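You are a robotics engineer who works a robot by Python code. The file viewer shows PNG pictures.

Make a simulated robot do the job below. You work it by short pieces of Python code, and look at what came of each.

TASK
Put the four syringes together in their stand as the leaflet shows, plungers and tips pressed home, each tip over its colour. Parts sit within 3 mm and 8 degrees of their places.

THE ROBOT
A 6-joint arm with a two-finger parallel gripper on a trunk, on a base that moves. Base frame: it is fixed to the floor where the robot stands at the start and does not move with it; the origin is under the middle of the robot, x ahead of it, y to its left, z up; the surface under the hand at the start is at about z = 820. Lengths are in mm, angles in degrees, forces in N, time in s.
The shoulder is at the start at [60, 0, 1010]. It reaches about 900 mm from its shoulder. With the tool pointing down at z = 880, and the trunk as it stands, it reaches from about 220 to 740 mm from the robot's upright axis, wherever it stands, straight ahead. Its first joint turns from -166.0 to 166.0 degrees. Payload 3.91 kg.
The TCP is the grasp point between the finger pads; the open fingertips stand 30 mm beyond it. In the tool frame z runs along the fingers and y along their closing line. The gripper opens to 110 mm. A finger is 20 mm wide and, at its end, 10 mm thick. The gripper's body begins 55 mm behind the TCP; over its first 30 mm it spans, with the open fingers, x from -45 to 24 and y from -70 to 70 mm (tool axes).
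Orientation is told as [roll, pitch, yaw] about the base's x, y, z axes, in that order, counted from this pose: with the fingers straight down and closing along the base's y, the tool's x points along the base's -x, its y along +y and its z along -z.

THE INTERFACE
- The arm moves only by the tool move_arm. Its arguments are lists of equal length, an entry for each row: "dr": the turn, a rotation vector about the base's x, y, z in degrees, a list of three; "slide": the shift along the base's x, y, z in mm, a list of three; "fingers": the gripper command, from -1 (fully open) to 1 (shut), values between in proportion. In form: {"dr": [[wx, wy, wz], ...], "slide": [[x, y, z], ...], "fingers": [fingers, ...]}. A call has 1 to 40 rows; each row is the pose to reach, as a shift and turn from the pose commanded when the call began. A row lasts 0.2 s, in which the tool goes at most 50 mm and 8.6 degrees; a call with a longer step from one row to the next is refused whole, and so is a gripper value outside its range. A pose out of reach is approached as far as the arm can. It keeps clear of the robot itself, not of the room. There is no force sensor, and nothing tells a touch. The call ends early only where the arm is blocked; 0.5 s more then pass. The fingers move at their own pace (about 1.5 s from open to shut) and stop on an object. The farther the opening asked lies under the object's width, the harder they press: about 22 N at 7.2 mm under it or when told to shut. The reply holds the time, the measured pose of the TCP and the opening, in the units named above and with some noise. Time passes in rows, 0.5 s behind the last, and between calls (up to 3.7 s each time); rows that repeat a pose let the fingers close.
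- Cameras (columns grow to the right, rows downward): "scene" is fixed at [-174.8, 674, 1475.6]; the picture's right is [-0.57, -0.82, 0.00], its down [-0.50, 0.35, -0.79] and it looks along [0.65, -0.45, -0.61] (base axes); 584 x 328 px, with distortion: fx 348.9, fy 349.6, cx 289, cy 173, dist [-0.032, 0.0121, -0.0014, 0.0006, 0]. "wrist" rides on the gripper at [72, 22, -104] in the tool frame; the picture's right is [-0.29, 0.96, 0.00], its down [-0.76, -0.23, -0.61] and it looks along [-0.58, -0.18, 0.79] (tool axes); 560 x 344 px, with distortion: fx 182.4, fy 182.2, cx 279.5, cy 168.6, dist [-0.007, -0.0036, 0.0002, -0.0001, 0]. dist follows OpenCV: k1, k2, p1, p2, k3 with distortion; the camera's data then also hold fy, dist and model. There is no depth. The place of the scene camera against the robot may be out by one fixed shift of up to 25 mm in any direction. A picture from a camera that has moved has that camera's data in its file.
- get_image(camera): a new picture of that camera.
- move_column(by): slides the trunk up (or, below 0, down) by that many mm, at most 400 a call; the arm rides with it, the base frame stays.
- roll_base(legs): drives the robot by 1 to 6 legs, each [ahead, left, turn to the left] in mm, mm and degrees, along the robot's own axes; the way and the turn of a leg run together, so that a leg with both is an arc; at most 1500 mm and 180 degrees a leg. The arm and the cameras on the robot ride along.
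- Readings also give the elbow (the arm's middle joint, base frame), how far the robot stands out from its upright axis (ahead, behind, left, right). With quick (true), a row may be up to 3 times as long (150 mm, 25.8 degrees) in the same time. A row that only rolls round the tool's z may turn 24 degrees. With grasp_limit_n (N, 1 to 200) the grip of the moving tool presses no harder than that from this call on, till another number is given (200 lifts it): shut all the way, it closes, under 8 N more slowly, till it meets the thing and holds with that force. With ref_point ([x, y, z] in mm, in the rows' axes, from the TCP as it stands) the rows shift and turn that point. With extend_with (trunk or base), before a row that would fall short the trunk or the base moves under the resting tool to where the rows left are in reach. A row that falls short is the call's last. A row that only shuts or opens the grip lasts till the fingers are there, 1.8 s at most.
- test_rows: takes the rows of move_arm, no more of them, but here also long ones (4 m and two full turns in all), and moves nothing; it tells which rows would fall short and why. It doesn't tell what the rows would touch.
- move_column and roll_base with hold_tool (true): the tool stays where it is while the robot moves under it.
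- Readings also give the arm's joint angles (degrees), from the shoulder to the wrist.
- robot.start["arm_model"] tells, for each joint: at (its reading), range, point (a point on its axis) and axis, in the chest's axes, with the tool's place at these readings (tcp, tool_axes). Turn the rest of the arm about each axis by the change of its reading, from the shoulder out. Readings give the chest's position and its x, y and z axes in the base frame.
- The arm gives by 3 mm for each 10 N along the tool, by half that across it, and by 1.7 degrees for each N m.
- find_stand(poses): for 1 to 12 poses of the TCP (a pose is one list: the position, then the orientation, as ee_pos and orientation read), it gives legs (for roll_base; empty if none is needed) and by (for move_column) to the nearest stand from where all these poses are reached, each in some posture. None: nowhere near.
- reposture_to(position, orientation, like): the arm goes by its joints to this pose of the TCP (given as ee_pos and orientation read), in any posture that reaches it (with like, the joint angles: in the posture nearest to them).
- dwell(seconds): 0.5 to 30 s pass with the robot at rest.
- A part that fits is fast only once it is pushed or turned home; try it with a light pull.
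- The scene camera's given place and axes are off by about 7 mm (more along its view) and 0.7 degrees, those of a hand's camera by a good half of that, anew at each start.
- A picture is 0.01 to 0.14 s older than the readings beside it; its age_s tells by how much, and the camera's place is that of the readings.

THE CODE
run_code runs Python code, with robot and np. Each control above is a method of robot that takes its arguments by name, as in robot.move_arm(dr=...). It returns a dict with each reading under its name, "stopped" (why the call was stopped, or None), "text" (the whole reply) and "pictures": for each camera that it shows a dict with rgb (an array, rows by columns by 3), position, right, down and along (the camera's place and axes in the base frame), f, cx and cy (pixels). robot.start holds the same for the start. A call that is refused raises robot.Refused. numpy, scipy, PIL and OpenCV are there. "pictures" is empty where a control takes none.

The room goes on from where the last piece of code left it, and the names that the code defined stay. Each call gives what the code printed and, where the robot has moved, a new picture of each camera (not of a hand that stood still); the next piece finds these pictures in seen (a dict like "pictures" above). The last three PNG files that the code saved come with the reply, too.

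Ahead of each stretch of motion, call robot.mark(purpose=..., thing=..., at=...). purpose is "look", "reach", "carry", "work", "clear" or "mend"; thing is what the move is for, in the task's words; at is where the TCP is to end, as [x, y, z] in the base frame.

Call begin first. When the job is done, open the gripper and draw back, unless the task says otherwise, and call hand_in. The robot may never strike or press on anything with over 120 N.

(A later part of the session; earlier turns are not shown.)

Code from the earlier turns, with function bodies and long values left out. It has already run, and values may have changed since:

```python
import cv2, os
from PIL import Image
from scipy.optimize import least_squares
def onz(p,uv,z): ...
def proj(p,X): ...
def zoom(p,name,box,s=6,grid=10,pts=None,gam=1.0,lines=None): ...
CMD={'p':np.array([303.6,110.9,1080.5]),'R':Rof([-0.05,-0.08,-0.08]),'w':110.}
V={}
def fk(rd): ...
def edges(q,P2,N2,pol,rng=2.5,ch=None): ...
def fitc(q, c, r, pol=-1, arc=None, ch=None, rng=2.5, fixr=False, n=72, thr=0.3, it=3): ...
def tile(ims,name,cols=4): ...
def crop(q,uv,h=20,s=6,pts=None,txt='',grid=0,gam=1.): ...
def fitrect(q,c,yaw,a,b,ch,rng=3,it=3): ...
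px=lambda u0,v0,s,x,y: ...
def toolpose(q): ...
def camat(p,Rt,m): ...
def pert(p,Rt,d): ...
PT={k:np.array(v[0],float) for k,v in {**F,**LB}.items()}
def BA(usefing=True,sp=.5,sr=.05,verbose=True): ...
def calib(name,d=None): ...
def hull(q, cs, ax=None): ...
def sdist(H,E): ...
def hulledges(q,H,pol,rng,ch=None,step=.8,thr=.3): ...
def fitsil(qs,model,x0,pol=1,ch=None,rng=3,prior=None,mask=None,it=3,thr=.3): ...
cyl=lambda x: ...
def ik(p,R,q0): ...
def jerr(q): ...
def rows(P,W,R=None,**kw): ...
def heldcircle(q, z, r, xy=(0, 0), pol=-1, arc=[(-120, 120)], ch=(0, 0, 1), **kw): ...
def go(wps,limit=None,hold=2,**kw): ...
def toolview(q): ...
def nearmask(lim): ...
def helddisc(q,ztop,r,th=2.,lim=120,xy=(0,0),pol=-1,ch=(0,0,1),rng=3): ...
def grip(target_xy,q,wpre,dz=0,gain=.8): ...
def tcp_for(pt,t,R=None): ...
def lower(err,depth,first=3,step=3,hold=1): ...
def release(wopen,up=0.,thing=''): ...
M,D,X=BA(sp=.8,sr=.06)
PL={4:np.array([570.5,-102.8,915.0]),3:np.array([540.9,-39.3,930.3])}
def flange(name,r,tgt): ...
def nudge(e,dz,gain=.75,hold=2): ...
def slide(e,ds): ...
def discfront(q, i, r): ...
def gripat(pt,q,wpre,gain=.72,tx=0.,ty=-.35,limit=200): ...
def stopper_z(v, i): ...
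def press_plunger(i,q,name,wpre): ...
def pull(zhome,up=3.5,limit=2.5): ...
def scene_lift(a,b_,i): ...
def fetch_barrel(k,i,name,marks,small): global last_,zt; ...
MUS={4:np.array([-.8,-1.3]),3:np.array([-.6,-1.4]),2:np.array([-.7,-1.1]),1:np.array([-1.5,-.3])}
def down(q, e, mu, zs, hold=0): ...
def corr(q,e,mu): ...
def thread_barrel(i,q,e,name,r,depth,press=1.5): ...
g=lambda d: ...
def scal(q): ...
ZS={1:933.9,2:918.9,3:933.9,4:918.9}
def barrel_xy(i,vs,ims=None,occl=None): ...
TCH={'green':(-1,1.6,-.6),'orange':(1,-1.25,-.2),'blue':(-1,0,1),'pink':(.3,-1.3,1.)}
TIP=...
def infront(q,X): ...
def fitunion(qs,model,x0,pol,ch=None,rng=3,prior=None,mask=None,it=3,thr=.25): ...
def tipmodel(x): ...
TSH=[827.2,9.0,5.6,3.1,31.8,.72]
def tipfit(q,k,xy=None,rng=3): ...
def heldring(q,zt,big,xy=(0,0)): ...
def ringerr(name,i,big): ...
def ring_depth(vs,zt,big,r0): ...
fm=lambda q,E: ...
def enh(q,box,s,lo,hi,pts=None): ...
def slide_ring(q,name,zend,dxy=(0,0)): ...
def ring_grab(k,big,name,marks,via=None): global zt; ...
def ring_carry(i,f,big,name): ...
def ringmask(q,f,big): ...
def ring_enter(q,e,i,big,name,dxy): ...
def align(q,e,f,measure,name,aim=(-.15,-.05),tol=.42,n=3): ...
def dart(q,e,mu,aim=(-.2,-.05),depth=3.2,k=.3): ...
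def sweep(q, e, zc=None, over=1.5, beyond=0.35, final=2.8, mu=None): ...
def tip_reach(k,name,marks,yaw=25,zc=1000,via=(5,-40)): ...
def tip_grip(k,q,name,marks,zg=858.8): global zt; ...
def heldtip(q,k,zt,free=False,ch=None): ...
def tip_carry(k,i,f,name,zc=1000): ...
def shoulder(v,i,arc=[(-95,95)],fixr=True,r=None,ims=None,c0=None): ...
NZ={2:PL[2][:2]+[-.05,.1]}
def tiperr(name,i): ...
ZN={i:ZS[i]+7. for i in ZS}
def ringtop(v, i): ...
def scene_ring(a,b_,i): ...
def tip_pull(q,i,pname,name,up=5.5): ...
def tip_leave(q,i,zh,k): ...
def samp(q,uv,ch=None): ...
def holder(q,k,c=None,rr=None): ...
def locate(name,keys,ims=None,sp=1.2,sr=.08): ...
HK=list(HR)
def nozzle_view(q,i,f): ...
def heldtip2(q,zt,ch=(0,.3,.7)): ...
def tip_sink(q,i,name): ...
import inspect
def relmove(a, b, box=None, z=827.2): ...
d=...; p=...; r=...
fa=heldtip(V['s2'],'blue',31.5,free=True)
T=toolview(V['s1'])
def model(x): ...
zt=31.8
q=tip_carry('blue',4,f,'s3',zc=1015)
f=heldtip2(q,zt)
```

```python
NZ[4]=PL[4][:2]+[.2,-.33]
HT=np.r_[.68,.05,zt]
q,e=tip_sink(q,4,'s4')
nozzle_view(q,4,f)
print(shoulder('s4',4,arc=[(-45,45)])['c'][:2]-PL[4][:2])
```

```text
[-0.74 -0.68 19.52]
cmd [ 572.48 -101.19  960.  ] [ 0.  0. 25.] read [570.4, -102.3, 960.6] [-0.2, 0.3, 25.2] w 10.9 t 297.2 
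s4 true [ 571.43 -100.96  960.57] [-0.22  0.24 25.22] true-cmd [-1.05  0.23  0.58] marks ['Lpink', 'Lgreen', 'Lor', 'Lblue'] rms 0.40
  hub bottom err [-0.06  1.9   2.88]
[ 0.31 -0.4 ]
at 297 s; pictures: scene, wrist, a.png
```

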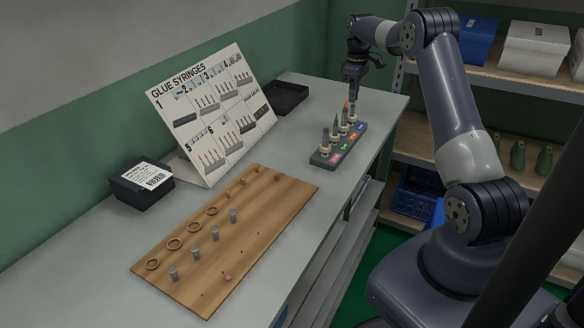

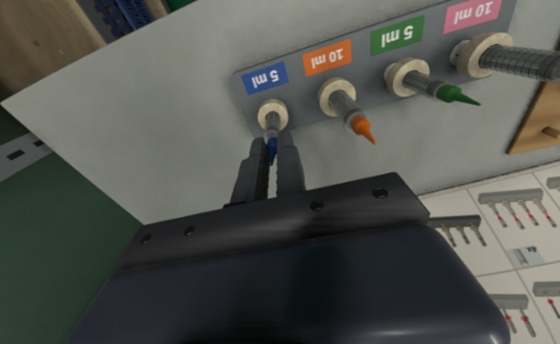

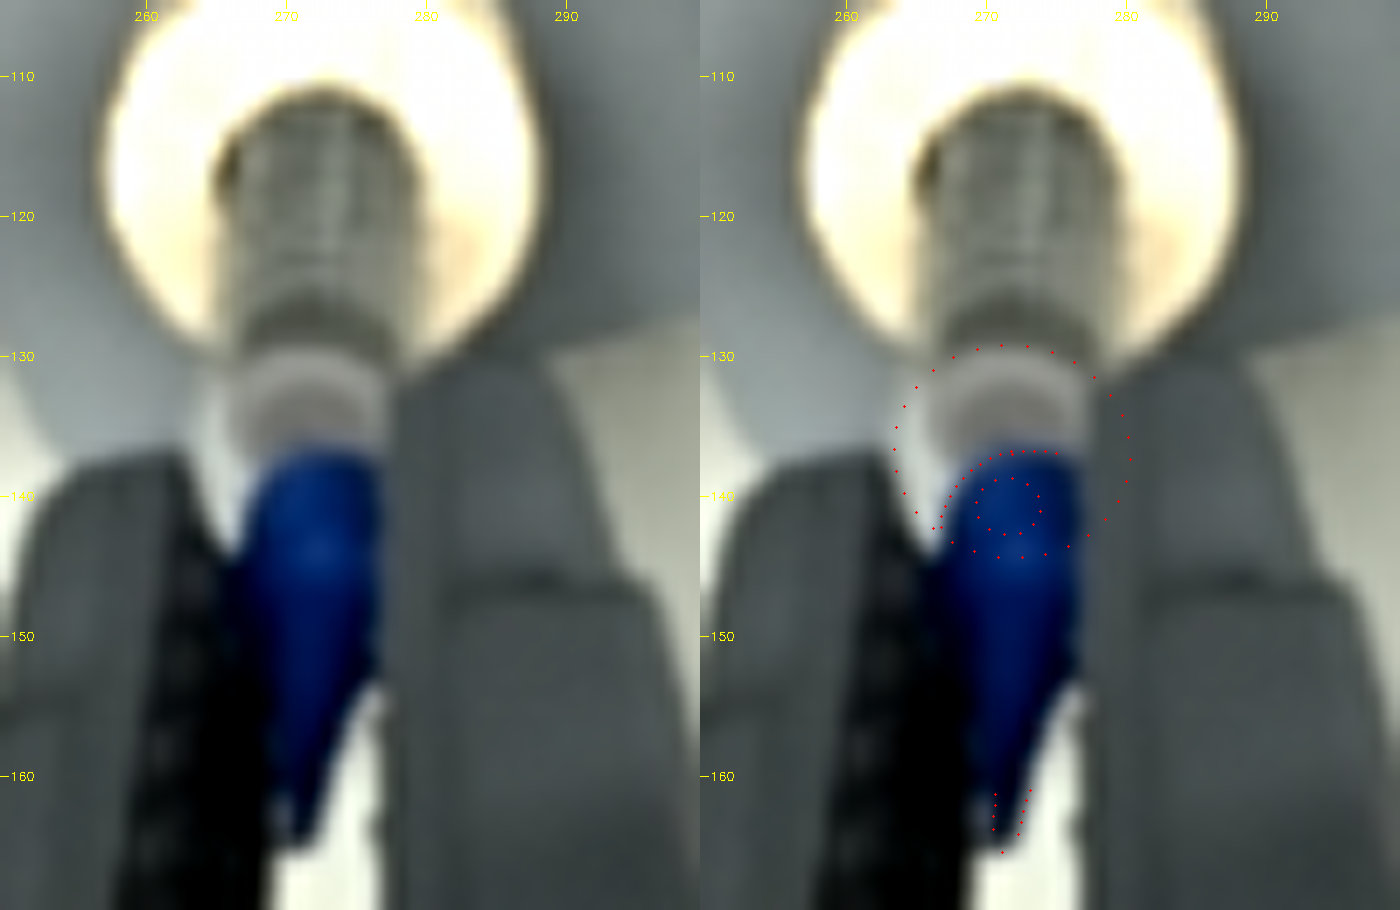

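```python
robot.mark(purpose='work',thing='blue tip',at=[*NZ[4],ZS[4]+zt])
sweep(q,e,over=1.3,beyond=.25,final=3.3,mu=MUS[4])
q,e=tiperr('s5',4)
tile([enh(V[v],(250,95,300,175),10,20,160) for v in('s4','s5')],'a.png')
```

```text
cmd [ 572.48 -102.88  954.4 ] [ 0.  0. 25.] read [570.7, -102.9, 956.5] [-0.2, 0.3, 25.1] w 10.9 t 298.6 
s5 true [ 571.34 -102.69  956.4 ] [-0.28  0.32 25.18] true-cmd [-1.14  0.19  2.  ] marks ['Lpink', 'Lgreen', 'Lor', 'Lblue'] rms 0.19
  hub bottom err [-0.18  0.12 -1.29]
at 299 s; pictures: scene, wrist, a.png
```

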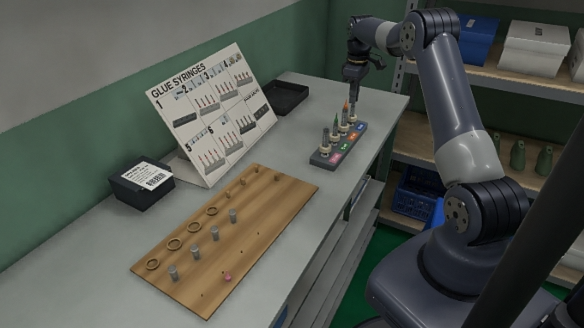

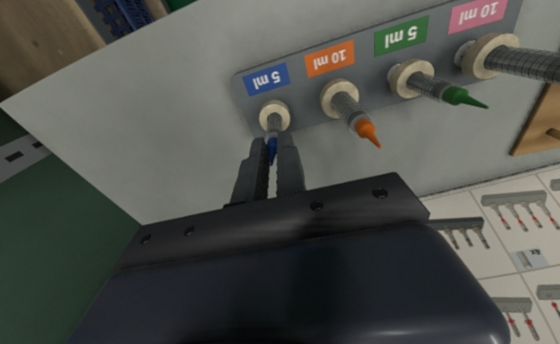

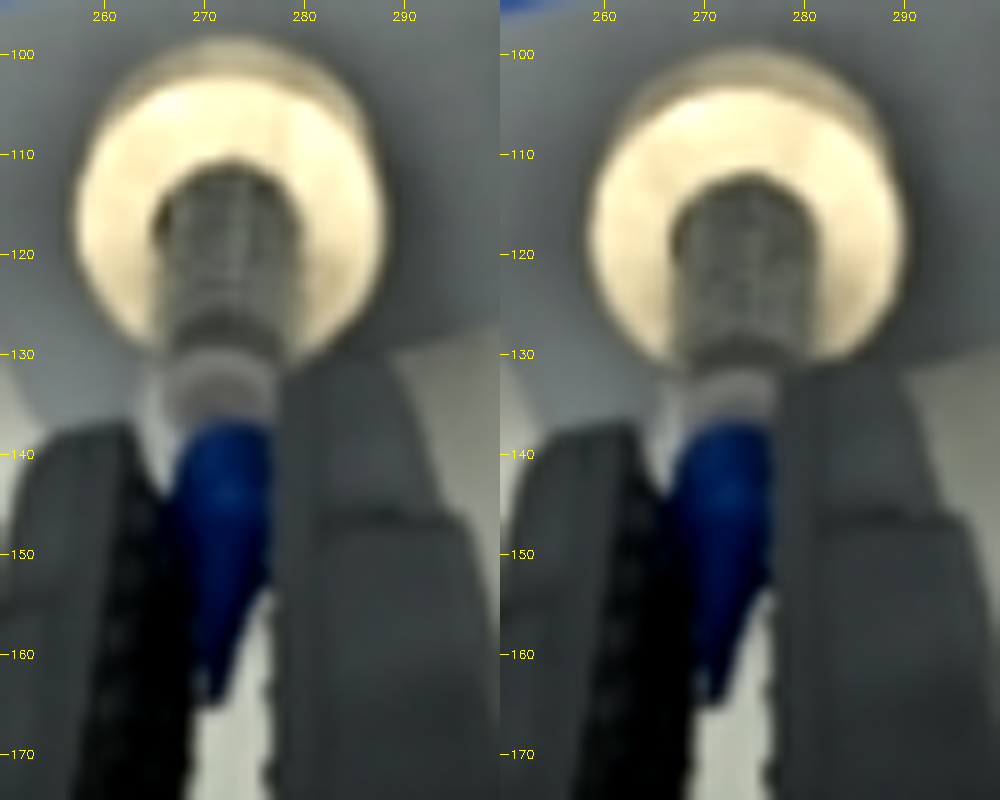

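```python
b=CMD['p'].copy()
rows([np.r_[b[:2],z] for z in(952.4,950.4)],[0]*2)
q,e=tiperr('s6',4)
if e[2]<-3:
    rows([np.r_[b[:2],z] for z in(947.5,944.6,944.6)],[0]*3)
    q,e=tiperr('s7',4)
    tile([enh(V[v],(250,95,300,175),10,20,160) for v in('s6','s7')],'a.png')
```

```text
cmd [ 572.48 -102.88  950.4 ] [ 0.  0. 25.] read [571.1, -104.0, 953.4] [-0.2, 0.3, 25.2] w 10.9 t 299.3 
s6 true [ 571.83 -102.52  953.67] [-0.27  0.32 25.23] true-cmd [-0.65  0.36  3.27] marks ['Lgreen', 'Lor', 'Lblue'] rms 0.11
  hub bottom err [ 0.31  0.3  -4.03]
cmd [ 572.48 -102.88  944.6 ] [ 0.  0. 25.] read [571.6, -102.4, 951.3] [-0.3, 0.2, 25.2] w 10.9 t 300.0 
s7 true [ 571.58 -102.05  950.54] [-0.47  0.19 25.21] true-cmd [-0.91  0.83  5.94] marks ['Lgreen', 'Lor', 'Lblue'] rms 0.14
  hub bottom err [ 0.16  0.7  -7.16]
at 300 s; pictures: scene, wrist, a.png
```

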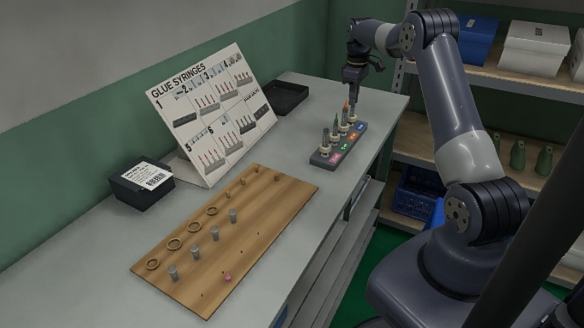

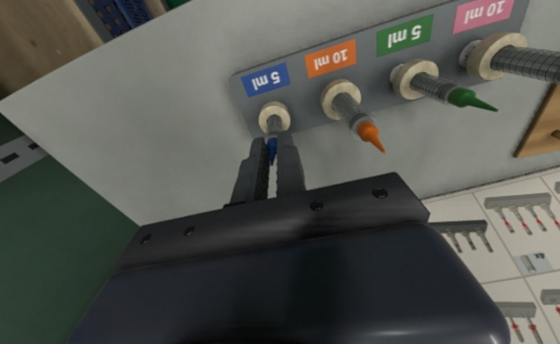

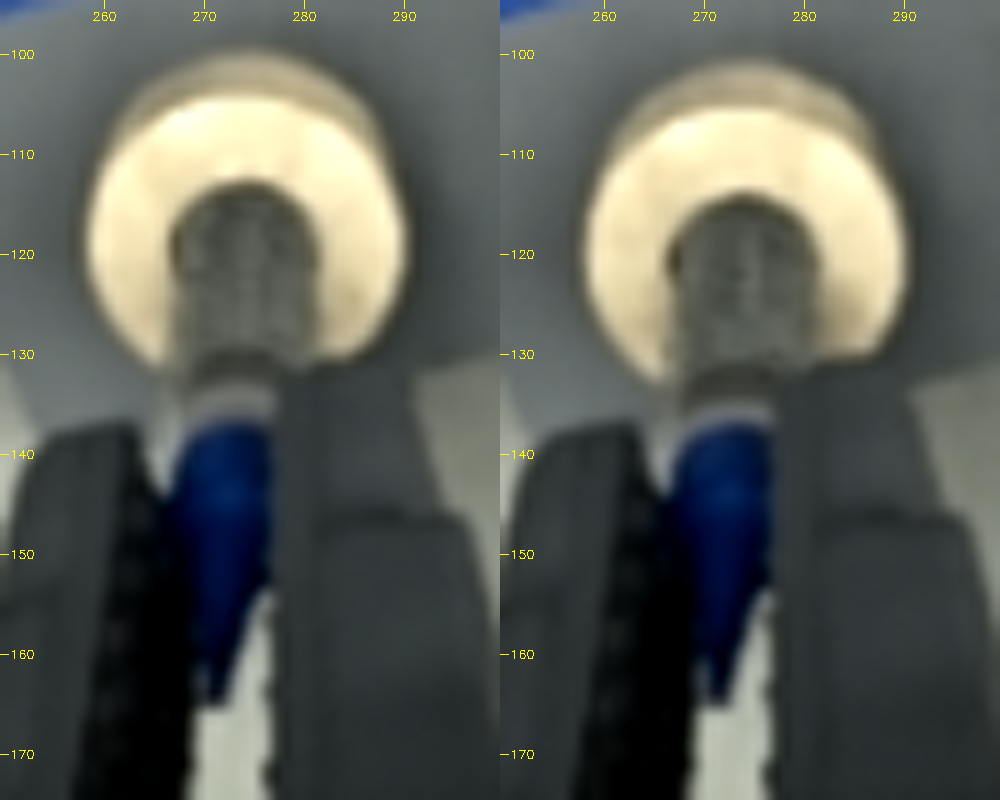

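```python
q,zh,r_=tip_pull(q,4,'s7','s8')
print(zh,r_)
```

```text
cmd [ 572.48 -102.88  956.04] [ 0.  0. 25.] read [571.5, -104.4, 955.2] [-0.1, 0.3, 25.2] w 10.9 t 301.1 
s8 true [ 571.97 -103.46  955.15] [-0.06  0.32 25.21] true-cmd [-0.51 -0.58 -0.88] marks ['Lgreen', 'Lor', 'Lblue'] rms 0.37
  hub bottom err [ 0.4  -0.54 -2.54]
hand rose 4.62 ring (np.float64(873.0919857127859), np.float64(16.776971049029125)) (np.float64(877.2464407124253), np.float64(17.197140173093285))
scene ring rise px 1.33
950.5361850300649 1.3255636181087986
at 301 s; pictures: scene, wrist, b.png, a.png
```

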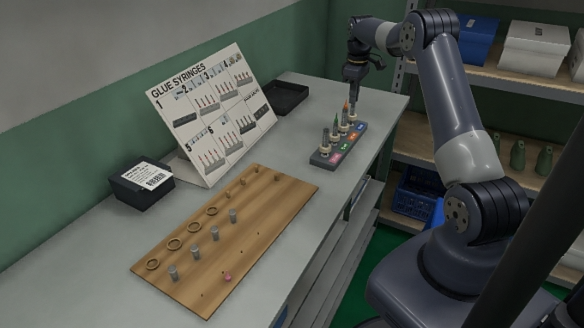

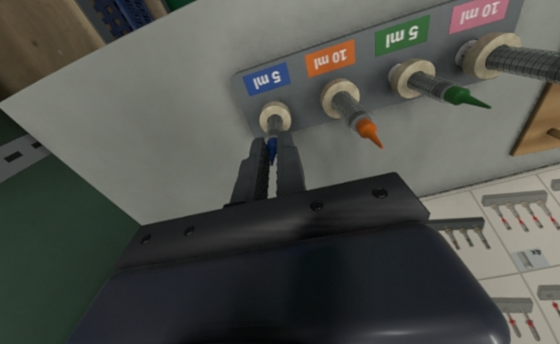

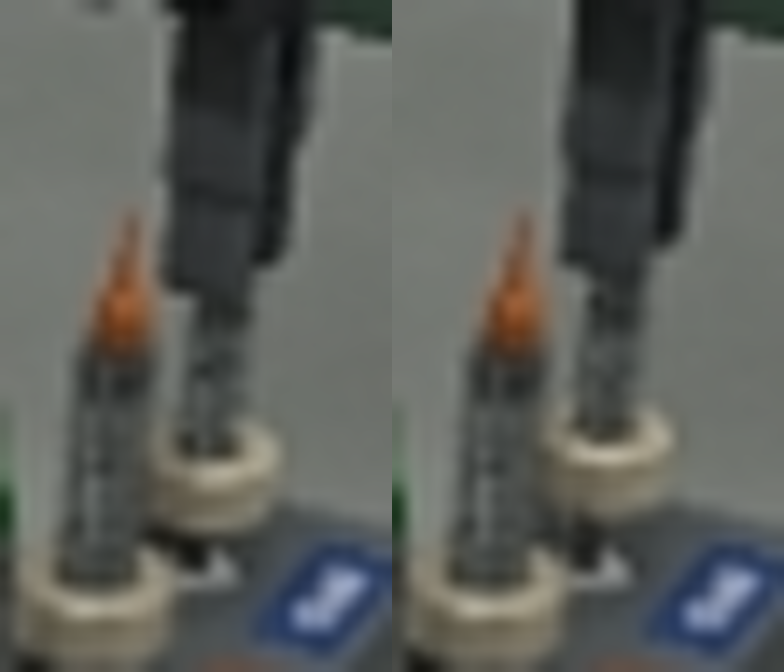

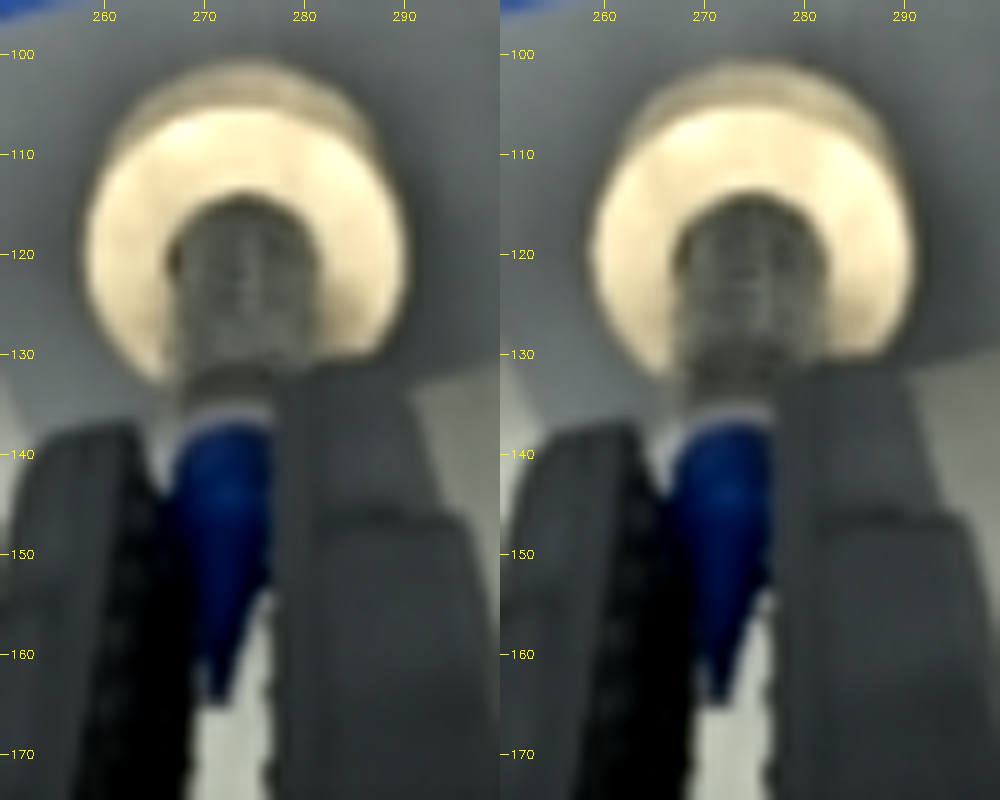

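```python
tip_leave(q,4,zh,'blue')
TIP['pink']=np.array([258.8,530.5])
q=tip_reach('pink','t1',HK,yaw=25,zc=1012,via=(15,-40))
```

```text
cmd [ 572.15 -102.06  950.54] [ 0.  0. 25.] read [571.2, -102.6, 951.7] [0.0, 0.4, 25.2] w 26.2 t 302.6 
cmd [260.3 531.8 862.5] [ 0.  0. 25.] read [259.4, 529.8, 862.2] [0.0, 0.4, 25.2] w 26.2 t 308.1 
t1 true [259.16 531.7  862.3 ] [-0.11  0.23 25.2 ] true-cmd [-1.14 -0.1  -0.2 ] marks ['tpink'] rms 0.11
in tool [ 0.69 -0.86 35.1 ]
at 308 s; pictures: scene, wrist, a.png
```

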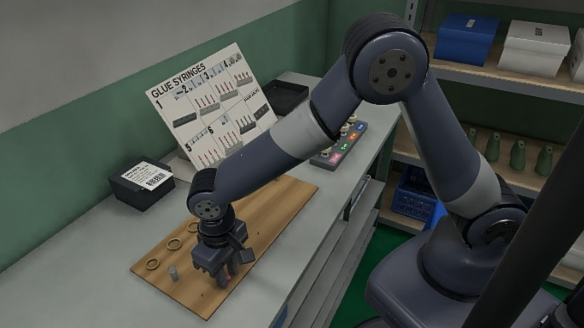

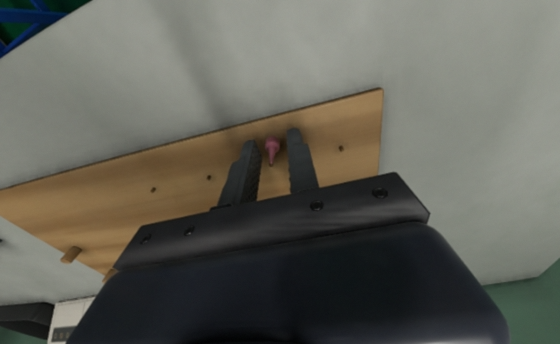

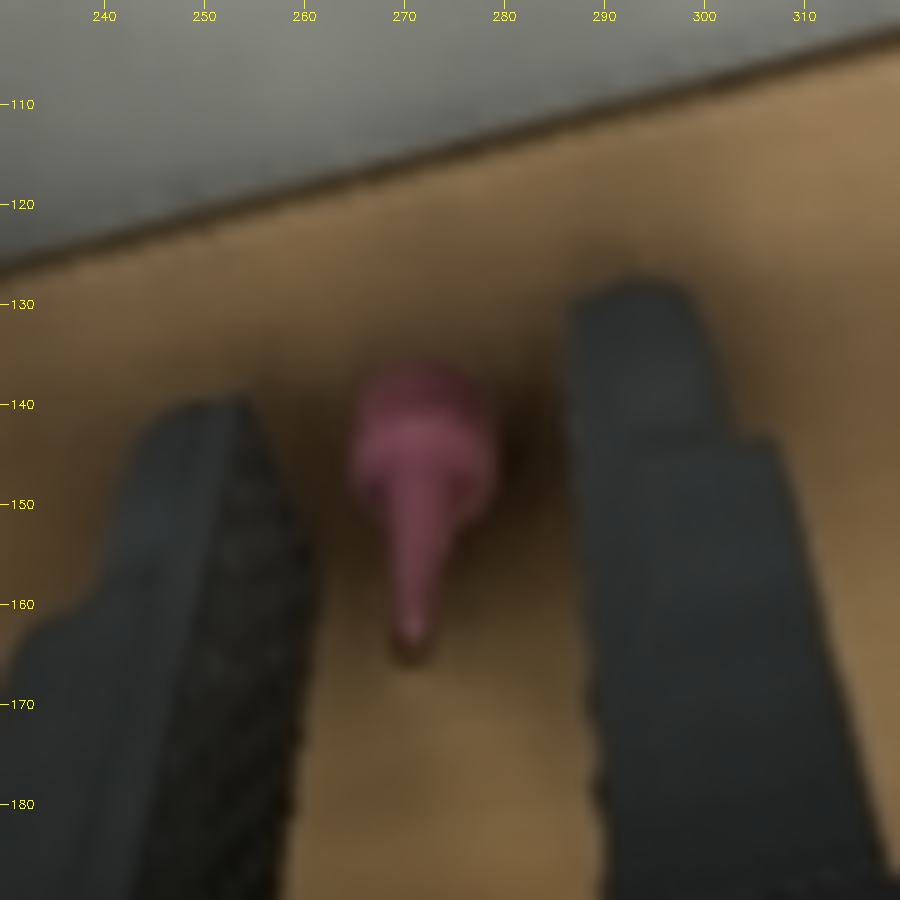

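```python
x,E,er=tipfit(q,'pink');print(x,er,PT['tpink']);TIP['pink']=x
print(q['tR'].T@(np.r_[x,827.2]-q['tp']))
q=tip_grip('pink',q,'t2',HK)
print(q['read'],V['t1']['read'])
p,d,r=relmove('t1','t2',[(330,138,352,158),(198,168,220,188),(143,180,163,200),(360,82,395,165),(60,165,130,215),(310,95,360,130)])
print(p,d,r,V['t1']['tp'])
f=heldtip(q,'pink',p[2]-827.2)
tile([enh(V[v],(250,115,300,175),10,0,110) for v in('t1','t2')],'a.png')
```

```text
[259.35 530.3 ] 0.20088213923697157 [259.31 530.33 838.  ]
[ 0.27 -1.28 35.1 ]
cmd [260.41 530.89 858.94] [ 0.  0. 25.] read [257.8, 527.0, 858.6] [0.0, 0.0, 25.2] w 11.1 t 309.7 
t2 true [257.79 529.03 858.7 ] [ 0.1  -0.11 25.2 ] true-cmd [-2.61 -1.85 -0.24] marks [] rms -1.00
zt 31.504932555743835
(array([257.8, 527. , 858.6]), array([ 0. ,  0. , 25.2])) (array([259.4, 529.8, 862.2]), array([ 0. ,  0.4, 25.2]))
[258.93 529.36 858.61] [ 1.14  0.32 -0.1  -0.01 -0.02  0.01] 0.49187446 [259.16 531.7  862.3 ]
  tip [-1.2 -0.1] lean deg [ 0.03 -0.23] [] rms 0.12 58
at 310 s; pictures: scene, wrist, a.png
```

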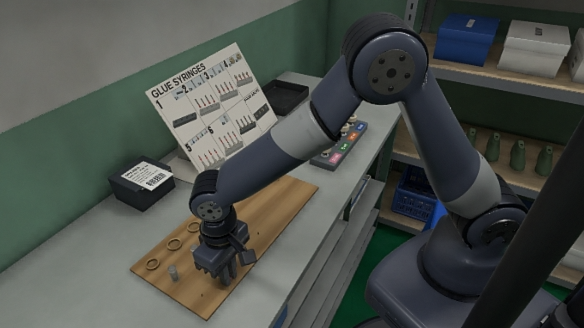

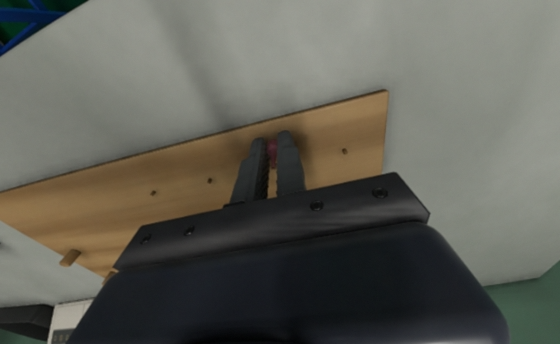

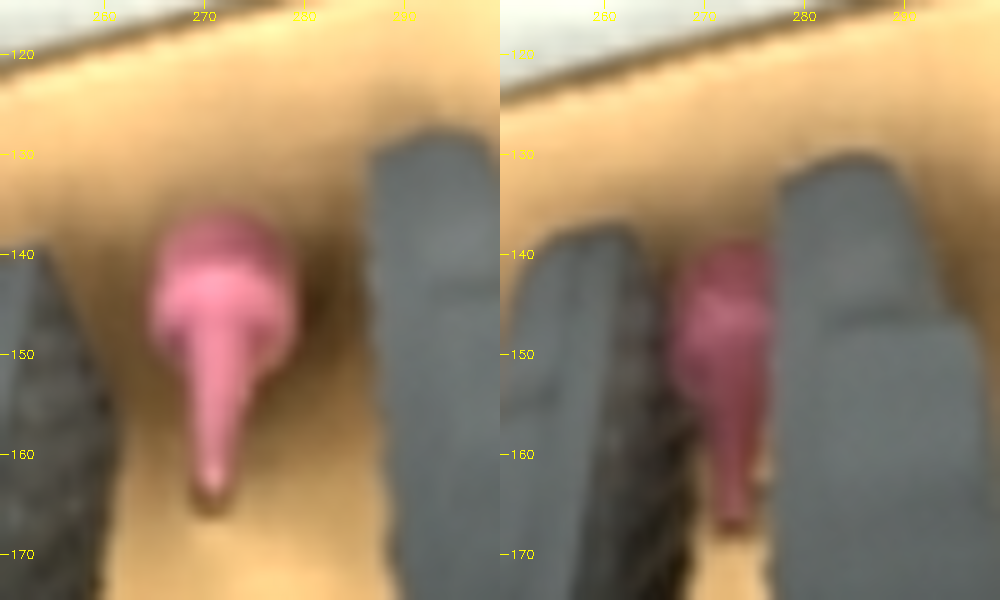

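```python
zt=31.45
q=tip_carry('pink',1,f,'t3',zc=1003)
f=heldtip2(q,zt);f1=heldtip(q,'pink',zt)
nozzle_view(q,1,f)
for v in ('t3','r3','r4','r7'):
    for arc in ([(-60,60)],[(-45,45)]):
        try:
            s_=shoulder(v,1,arc=arc);print(v,s_['c'][:2]-PL[1][:2],s_['rms'])
        except Exception as ex: print(v,ex)
```

```text
cmd [481.41  88.13 990.95] [ 0.  0. 25.] read [477.6, 88.1, 991.7] [0.0, 0.0, 25.2] w 11.1 t 314.0 
t3 true [479.68  87.27 989.93] [-0.04 -0.03 25.19] true-cmd [-1.73 -0.86 -1.02] marks ['Lpink', 'Lgreen', 'Lor', 'Lblue'] rms 0.34
  tip [-1.1  -0.09] lean -0.52 rms 0.09 31
  tip [-1.41  0.04] lean deg [ 1.71 -0.16] [] rms 0.10 54
t3 [-0.01  0.02] 0.17457019298870247
t3 [-0.03  0.41] 0.1132562454898119
r3 [ 0.03 -0.11] 0.1037885838442622
r3 [ 0.01 -0.11] 0.1003526849794937
r4 [-0.23 -0.03] 0.2080210964293911
r4 [-0.24 -0.05] 0.21435174162086662
r7 [-0.17 -0.22] 0.19964831033039382
r7 [-0.22 -0.26] 0.21505039108542912
at 314 s; pictures: scene, wrist, a.png
```

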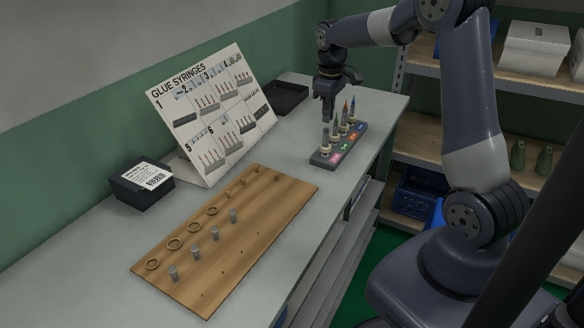

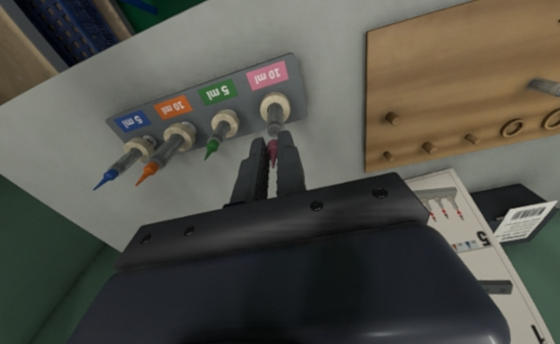

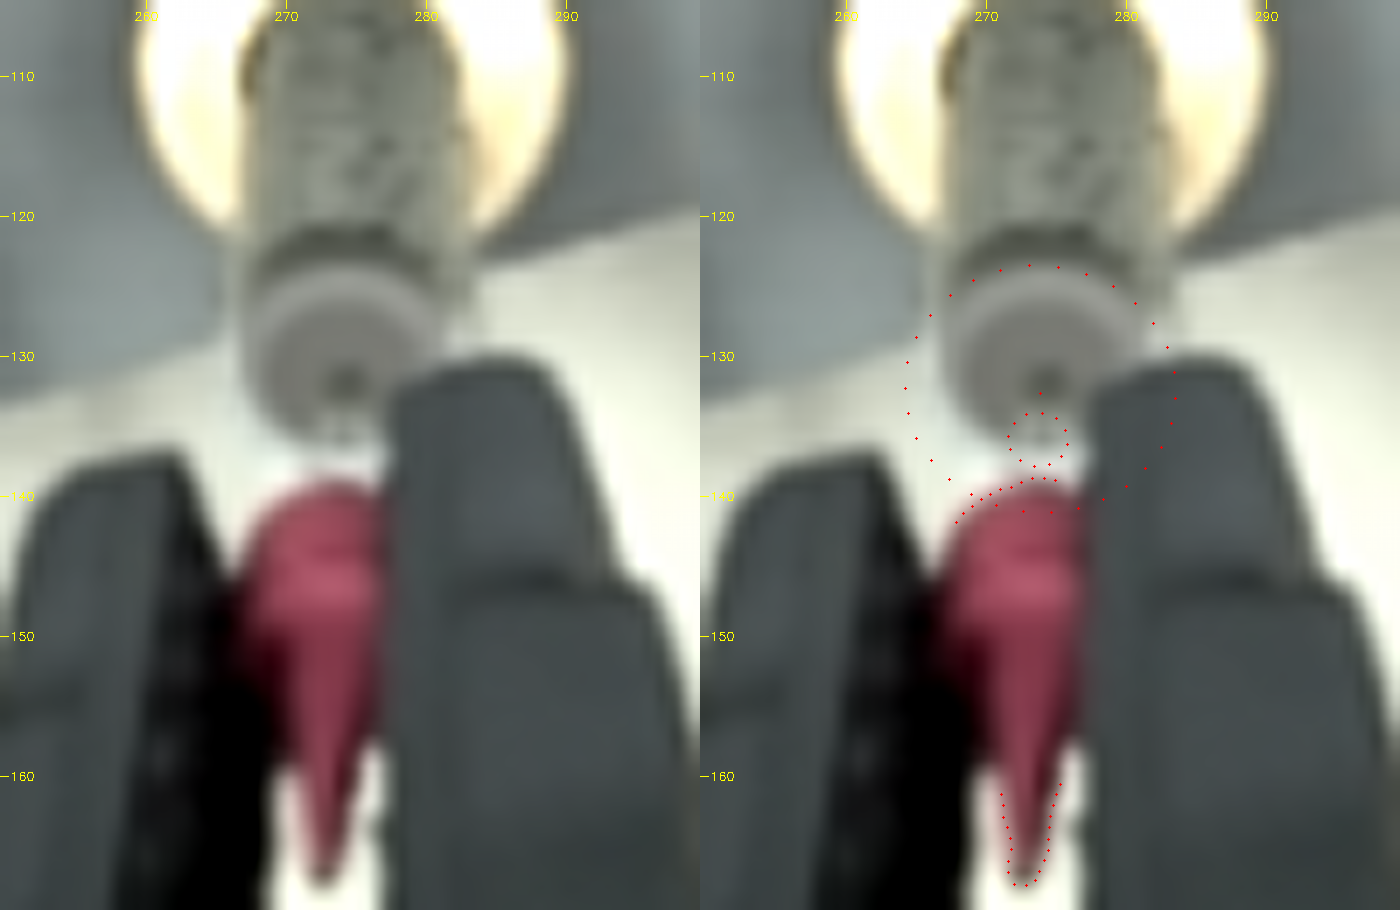

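```python
NZ[1]=PL[1][:2]+[-.1,.2]
HT=np.r_[-1.15,-.05,zt]
q,e=tip_sink(q,1,'t4')
nozzle_view(q,1,f)
print(shoulder('t4',1,arc=[(-45,45)])['c'][:2]-PL[1][:2])
```

```text
[-0.58  0.19 17.58]
cmd [481.61  88.2  974.65] [ 0.  0. 25.] read [478.8, 87.4, 973.6] [0.0, 0.0, 25.2] w 11.1 t 315.7 
t4 true [479.92  88.46 973.96] [ 0.18  0.04 25.21] true-cmd [-1.68  0.26 -0.69] marks ['Lpink', 'Lgreen', 'Lor', 'Lblue'] rms 0.19
  hub bottom err [-0.43  1.47  1.61]
[0.39 0.31]
at 316 s; pictures: scene, wrist, a.png
```

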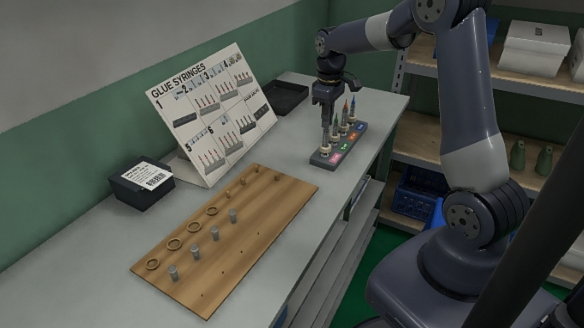

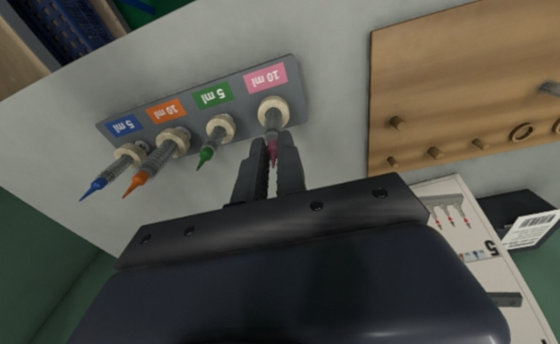

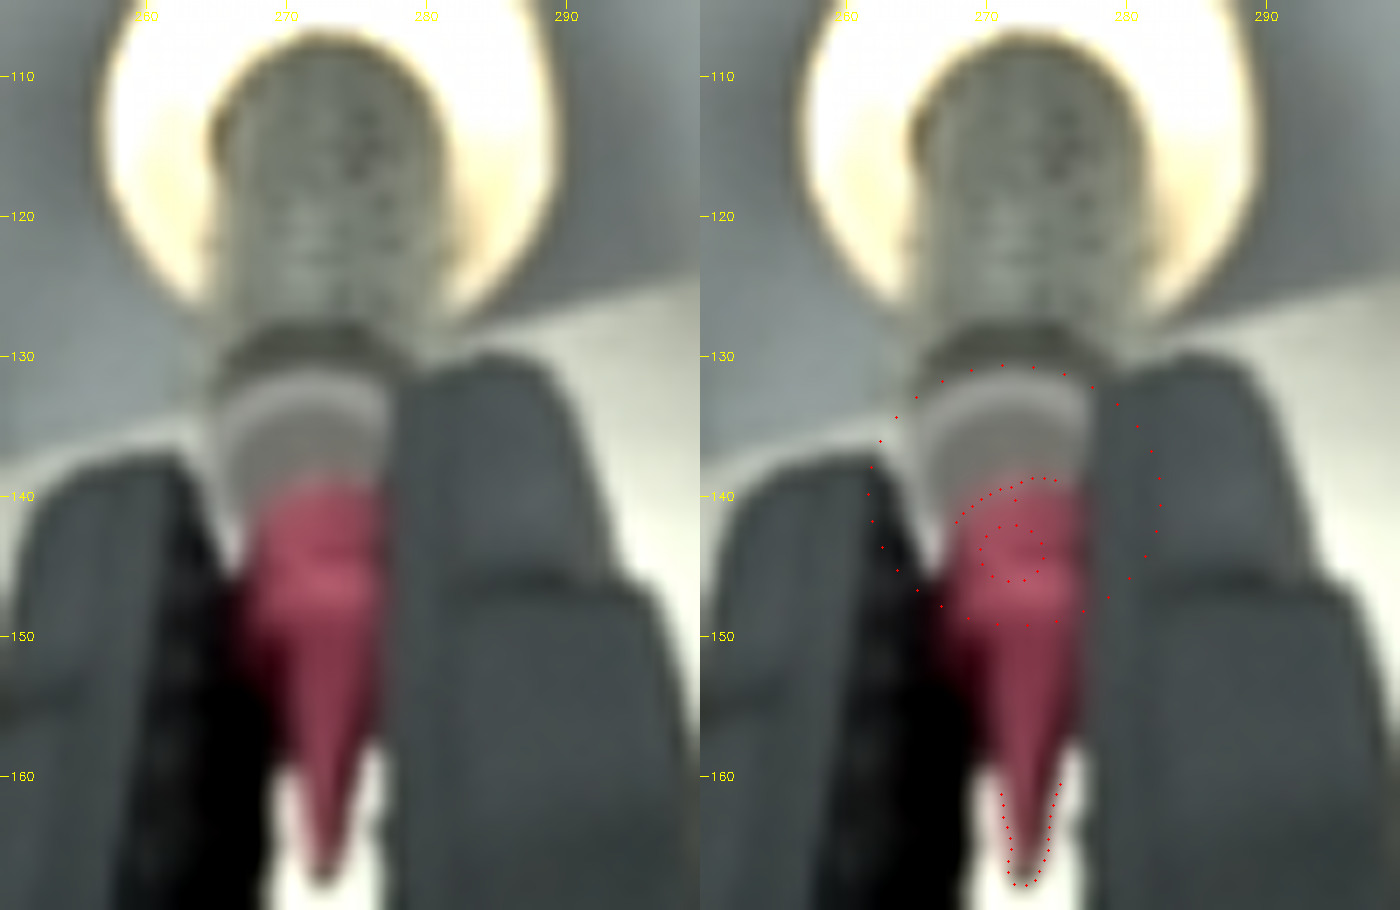

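```python
NZ[1]=PL[1][:2]+[.05,.22]
e=q['tp']+q['tR']@HT-np.r_[NZ[1],ZN[1]]
robot.mark(purpose='work',thing='pink tip',at=[*NZ[1],ZS[1]+zt])
sweep(q,e,over=1.0,beyond=.25,final=3.6,mu=MUS[1])
q,e=tiperr('t5',1)
tile([enh(V[v],(250,95,300,175),10,20,160) for v in('t4','t5')],'a.png')
```

```text
cmd [482.08  86.99 968.75] [ 0.  0. 25.] read [479.4, 86.1, 969.9] [0.0, -0.1, 25.2] w 11.1 t 316.9 
t5 true [480.45  86.53 970.46] [ 0.14 -0.2  25.22] true-cmd [-1.63 -0.47  1.71] marks ['Lpink', 'Lgreen', 'Lor', 'Lblue'] rms 0.10
  hub bottom err [ 0.07 -0.45 -1.89]
at 317 s; pictures: scene, wrist, a.png
```

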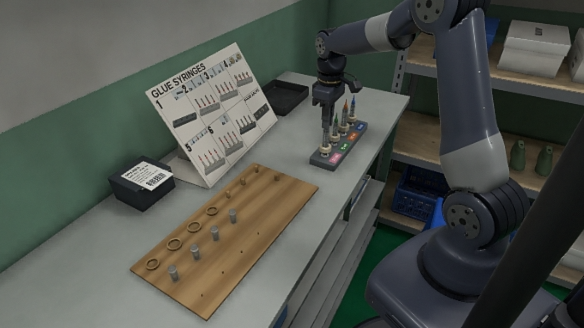

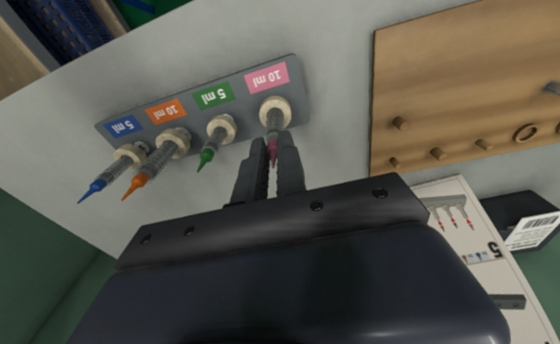

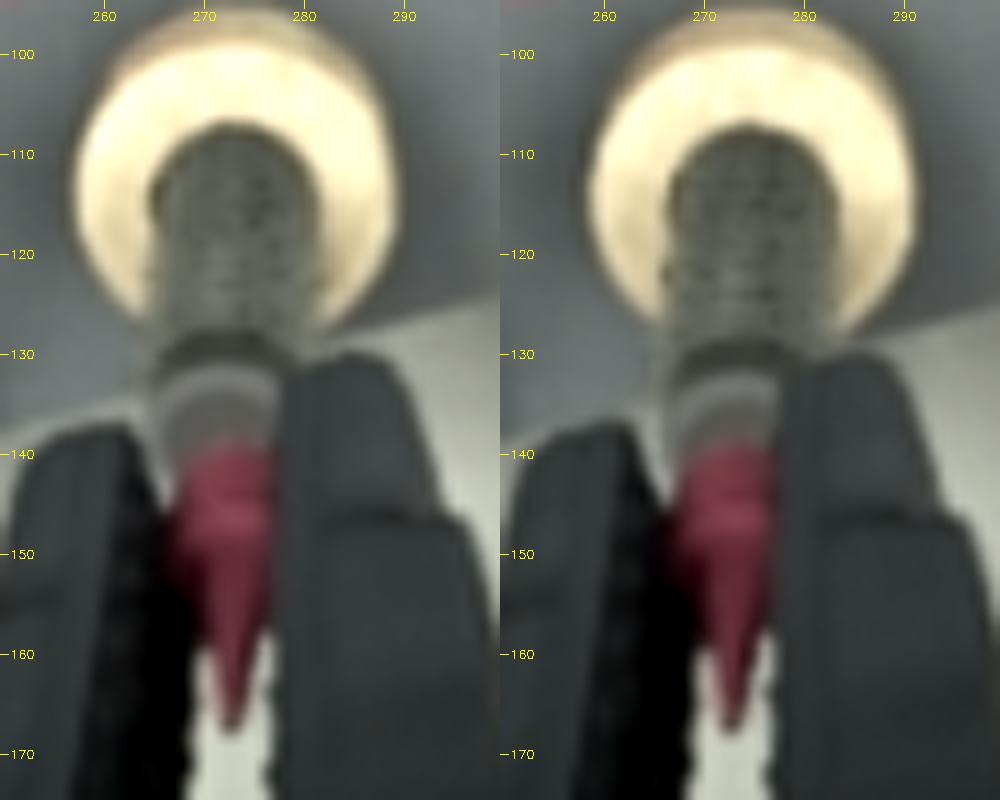

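```python
b=CMD['p'].copy()
rows([np.r_[b[:2],z] for z in(966.2,963.6,961,958.8,958.8)],[0]*5)
q,e=tiperr('t6',1)
tile([enh(V[v],(250,95,300,175),10,20,160) for v in('t5','t6')],'a.png')
```

```text
cmd [482.08  86.99 958.8 ] [ 0.  0. 25.] read [481.7, 86.4, 964.9] [0.0, -0.2, 25.1] w 11.1 t 318.0 
t6 true [481.47  86.46 964.58] [ 0.09 -0.16 25.21] true-cmd [-0.62 -0.53  5.78] marks ['Lpink', 'Lgreen', 'Lor', 'Lblue'] rms 0.11
  hub bottom err [ 1.08 -0.54 -7.77]
at 318 s; pictures: scene, wrist, a.png
```

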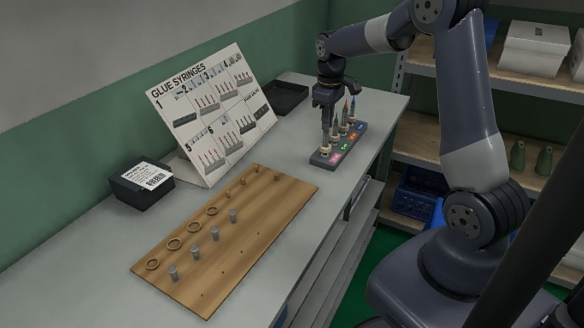

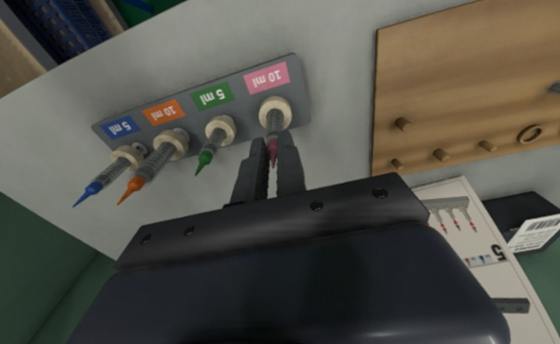

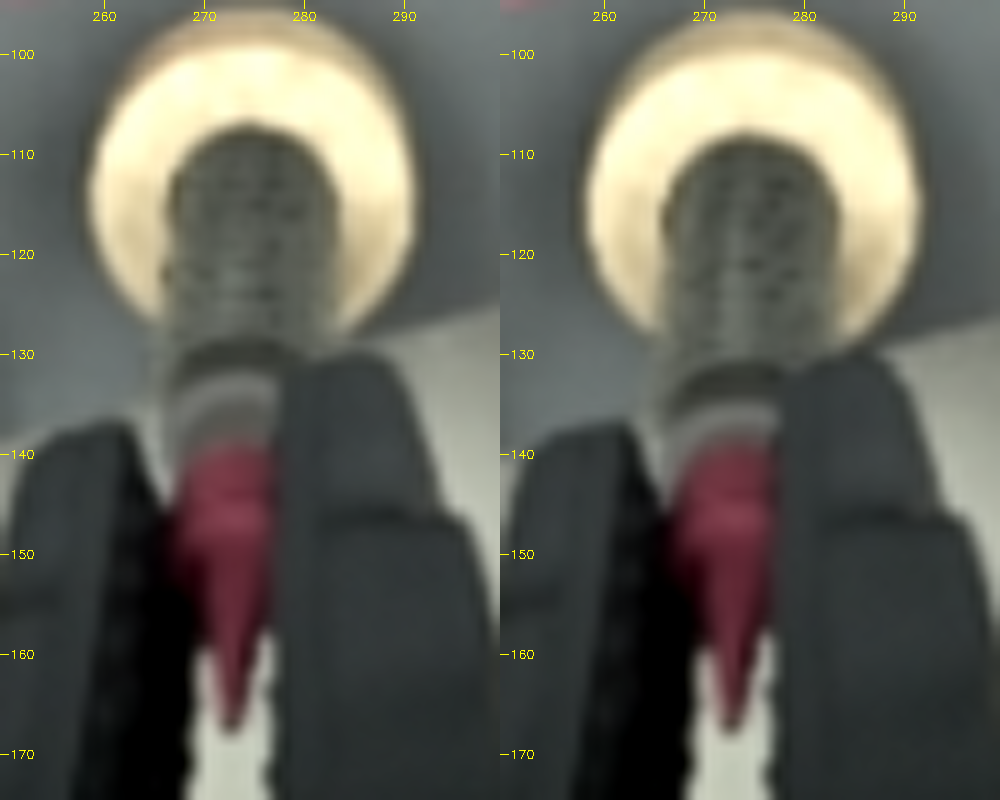

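```python
q,zh,r_=tip_pull(q,1,'t6','t7')
print(zh,r_)
```

```text
cmd [482.08  86.99 970.08] [ 0.  0. 25.] read [480.7, 86.0, 969.8] [0.2, 0.0, 25.2] w 11.1 t 319.0 
t7 true [481.35  86.36 969.44] [ 0.24  0.01 25.23] true-cmd [-0.73 -0.63 -0.63] marks ['Lpink', 'Lgreen', 'Lor', 'Lblue'] rms 0.23
  hub bottom err [ 0.85 -0.61 -2.91]
hand rose 4.87 ring (np.float64(871.309298554054), np.float64(18.487701554644925)) (np.float64(875.4899299718347), np.float64(18.93715231986131))
scene ring rise px 1.12
964.5764621873174 1.1178060525060811
at 319 s; pictures: scene, wrist, b.png, a.png
```

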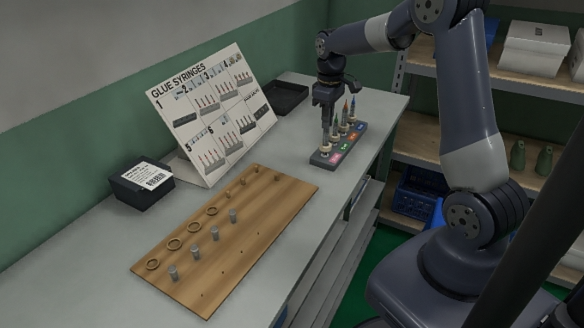

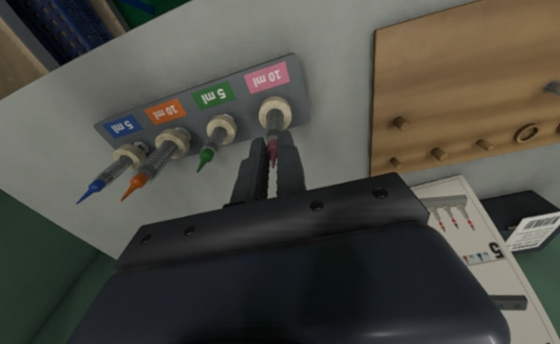

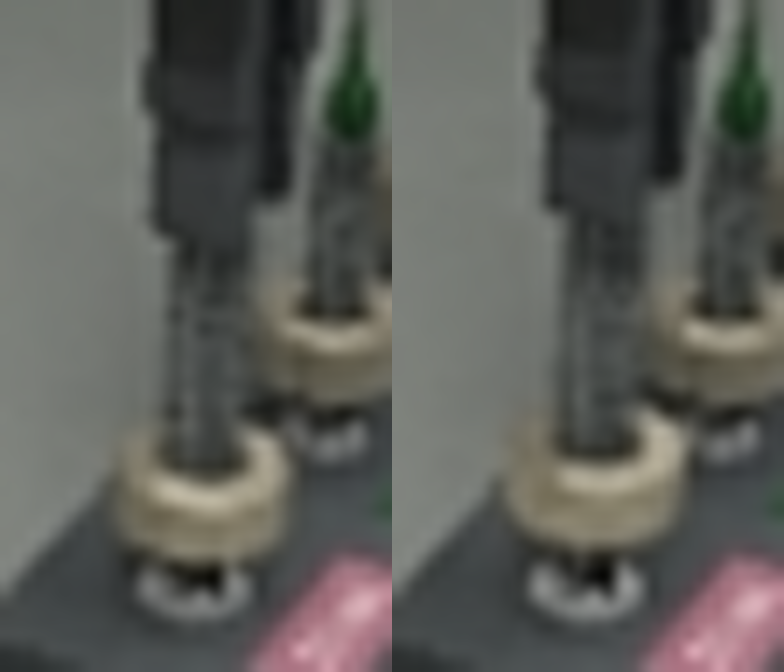

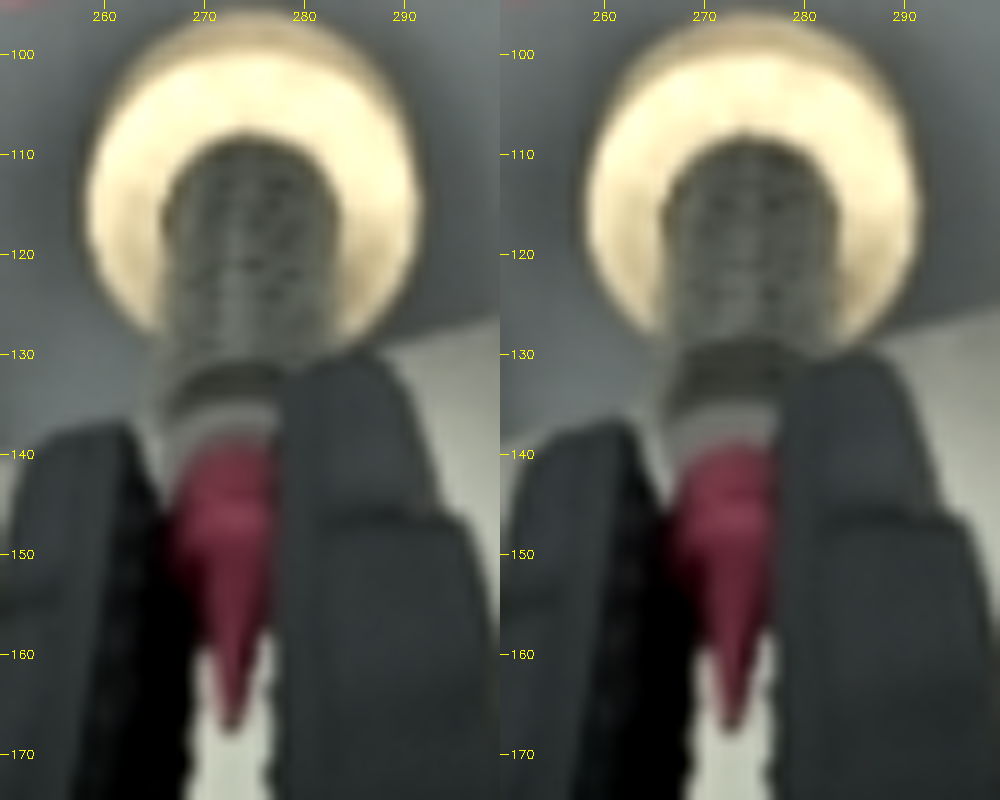

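```python
CAP={4:np.array([404.,441]),3:np.array([378.,501]),2:np.array([351.,562]),1:np.array([325.,623])}
for k,c in CAP.items():
    L=[]
    for v,qq in V.items():
        if 'position' not in qq: continue
        P=np.r_[c,846]
        if not infront(qq,P):continue
        uv=proj(qq,P)[0]
        if 15<uv[0]<545 and 15<uv[1]<(175 if 130<uv[0]<440 else 300): L.append((round(float(np.linalg.norm(P-qq['position']))),v,'obs' in qq and len(qq['obs'])))
    print(k,sorted(L)[:14])
```

```text
4 [(133, 'r2', 3), (134, 'r1', 5), (159, 'i1', 4), (159, 'i2', 3), (174, 'l2', 4), (175, 'a4', 9), (175, 'a5', 8), (175, 'l1', 5), (203, 'a2', False), (203, 'a2b', False), (206, 'a3', False), (208, 'c1', 9), (208, 'c2', 8), (244, 'e1', 5)]
3 [(160, 'r1', 5), (160, 'r2', 3), (177, 'a4', 9), (177, 'a5', 8), (188, 'c1', 9), (189, 'c2', 8), (207, 'a2', False), (207, 'a2b', False), (209, 'a3', False), (209, 'e1', 5), (209, 'e2', 5), (233, 'd2', 4), (237, 'd1', 5), (239, 'm1', 3)]
2 [(190, 'c1', 9), (190, 'e2', 5), (191, 'c2', 8), (191, 'e1', 5), (195, 'd2', 4), (198, 'd1', 5), (359, 'a1', False)]
1 [(175, 'd2', 4), (177, 'd1', 5), (193, 'e2', 5), (195, 'e1', 5), (401, 'a1', False)]
at 319 s; pictures: none, as the robot has not moved
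```

```python
CV={4:['r2','r1','i1','l1','a4','c1'],3:['r1','a4','c1','e1'],2:['c1','e1','d1'],1:['d1','e1','d2']}
ims=[]
for k in CV:
    for v in CV[k]:
        qq=V[v];uv=proj(qq,np.r_[CAP[k],846])[0]
        ims.append(crop(qq,uv,32,5,None,'%d %s'%(k,v),gam=.7))
tile(ims,'a.png',4)
im=zoom(V['t7']['S'],None,(140,35,290,190),8,0,None,.8);Image.fromarray(im).save('b.png')
```

```text
at 319 s; pictures: a.png, b.png
```

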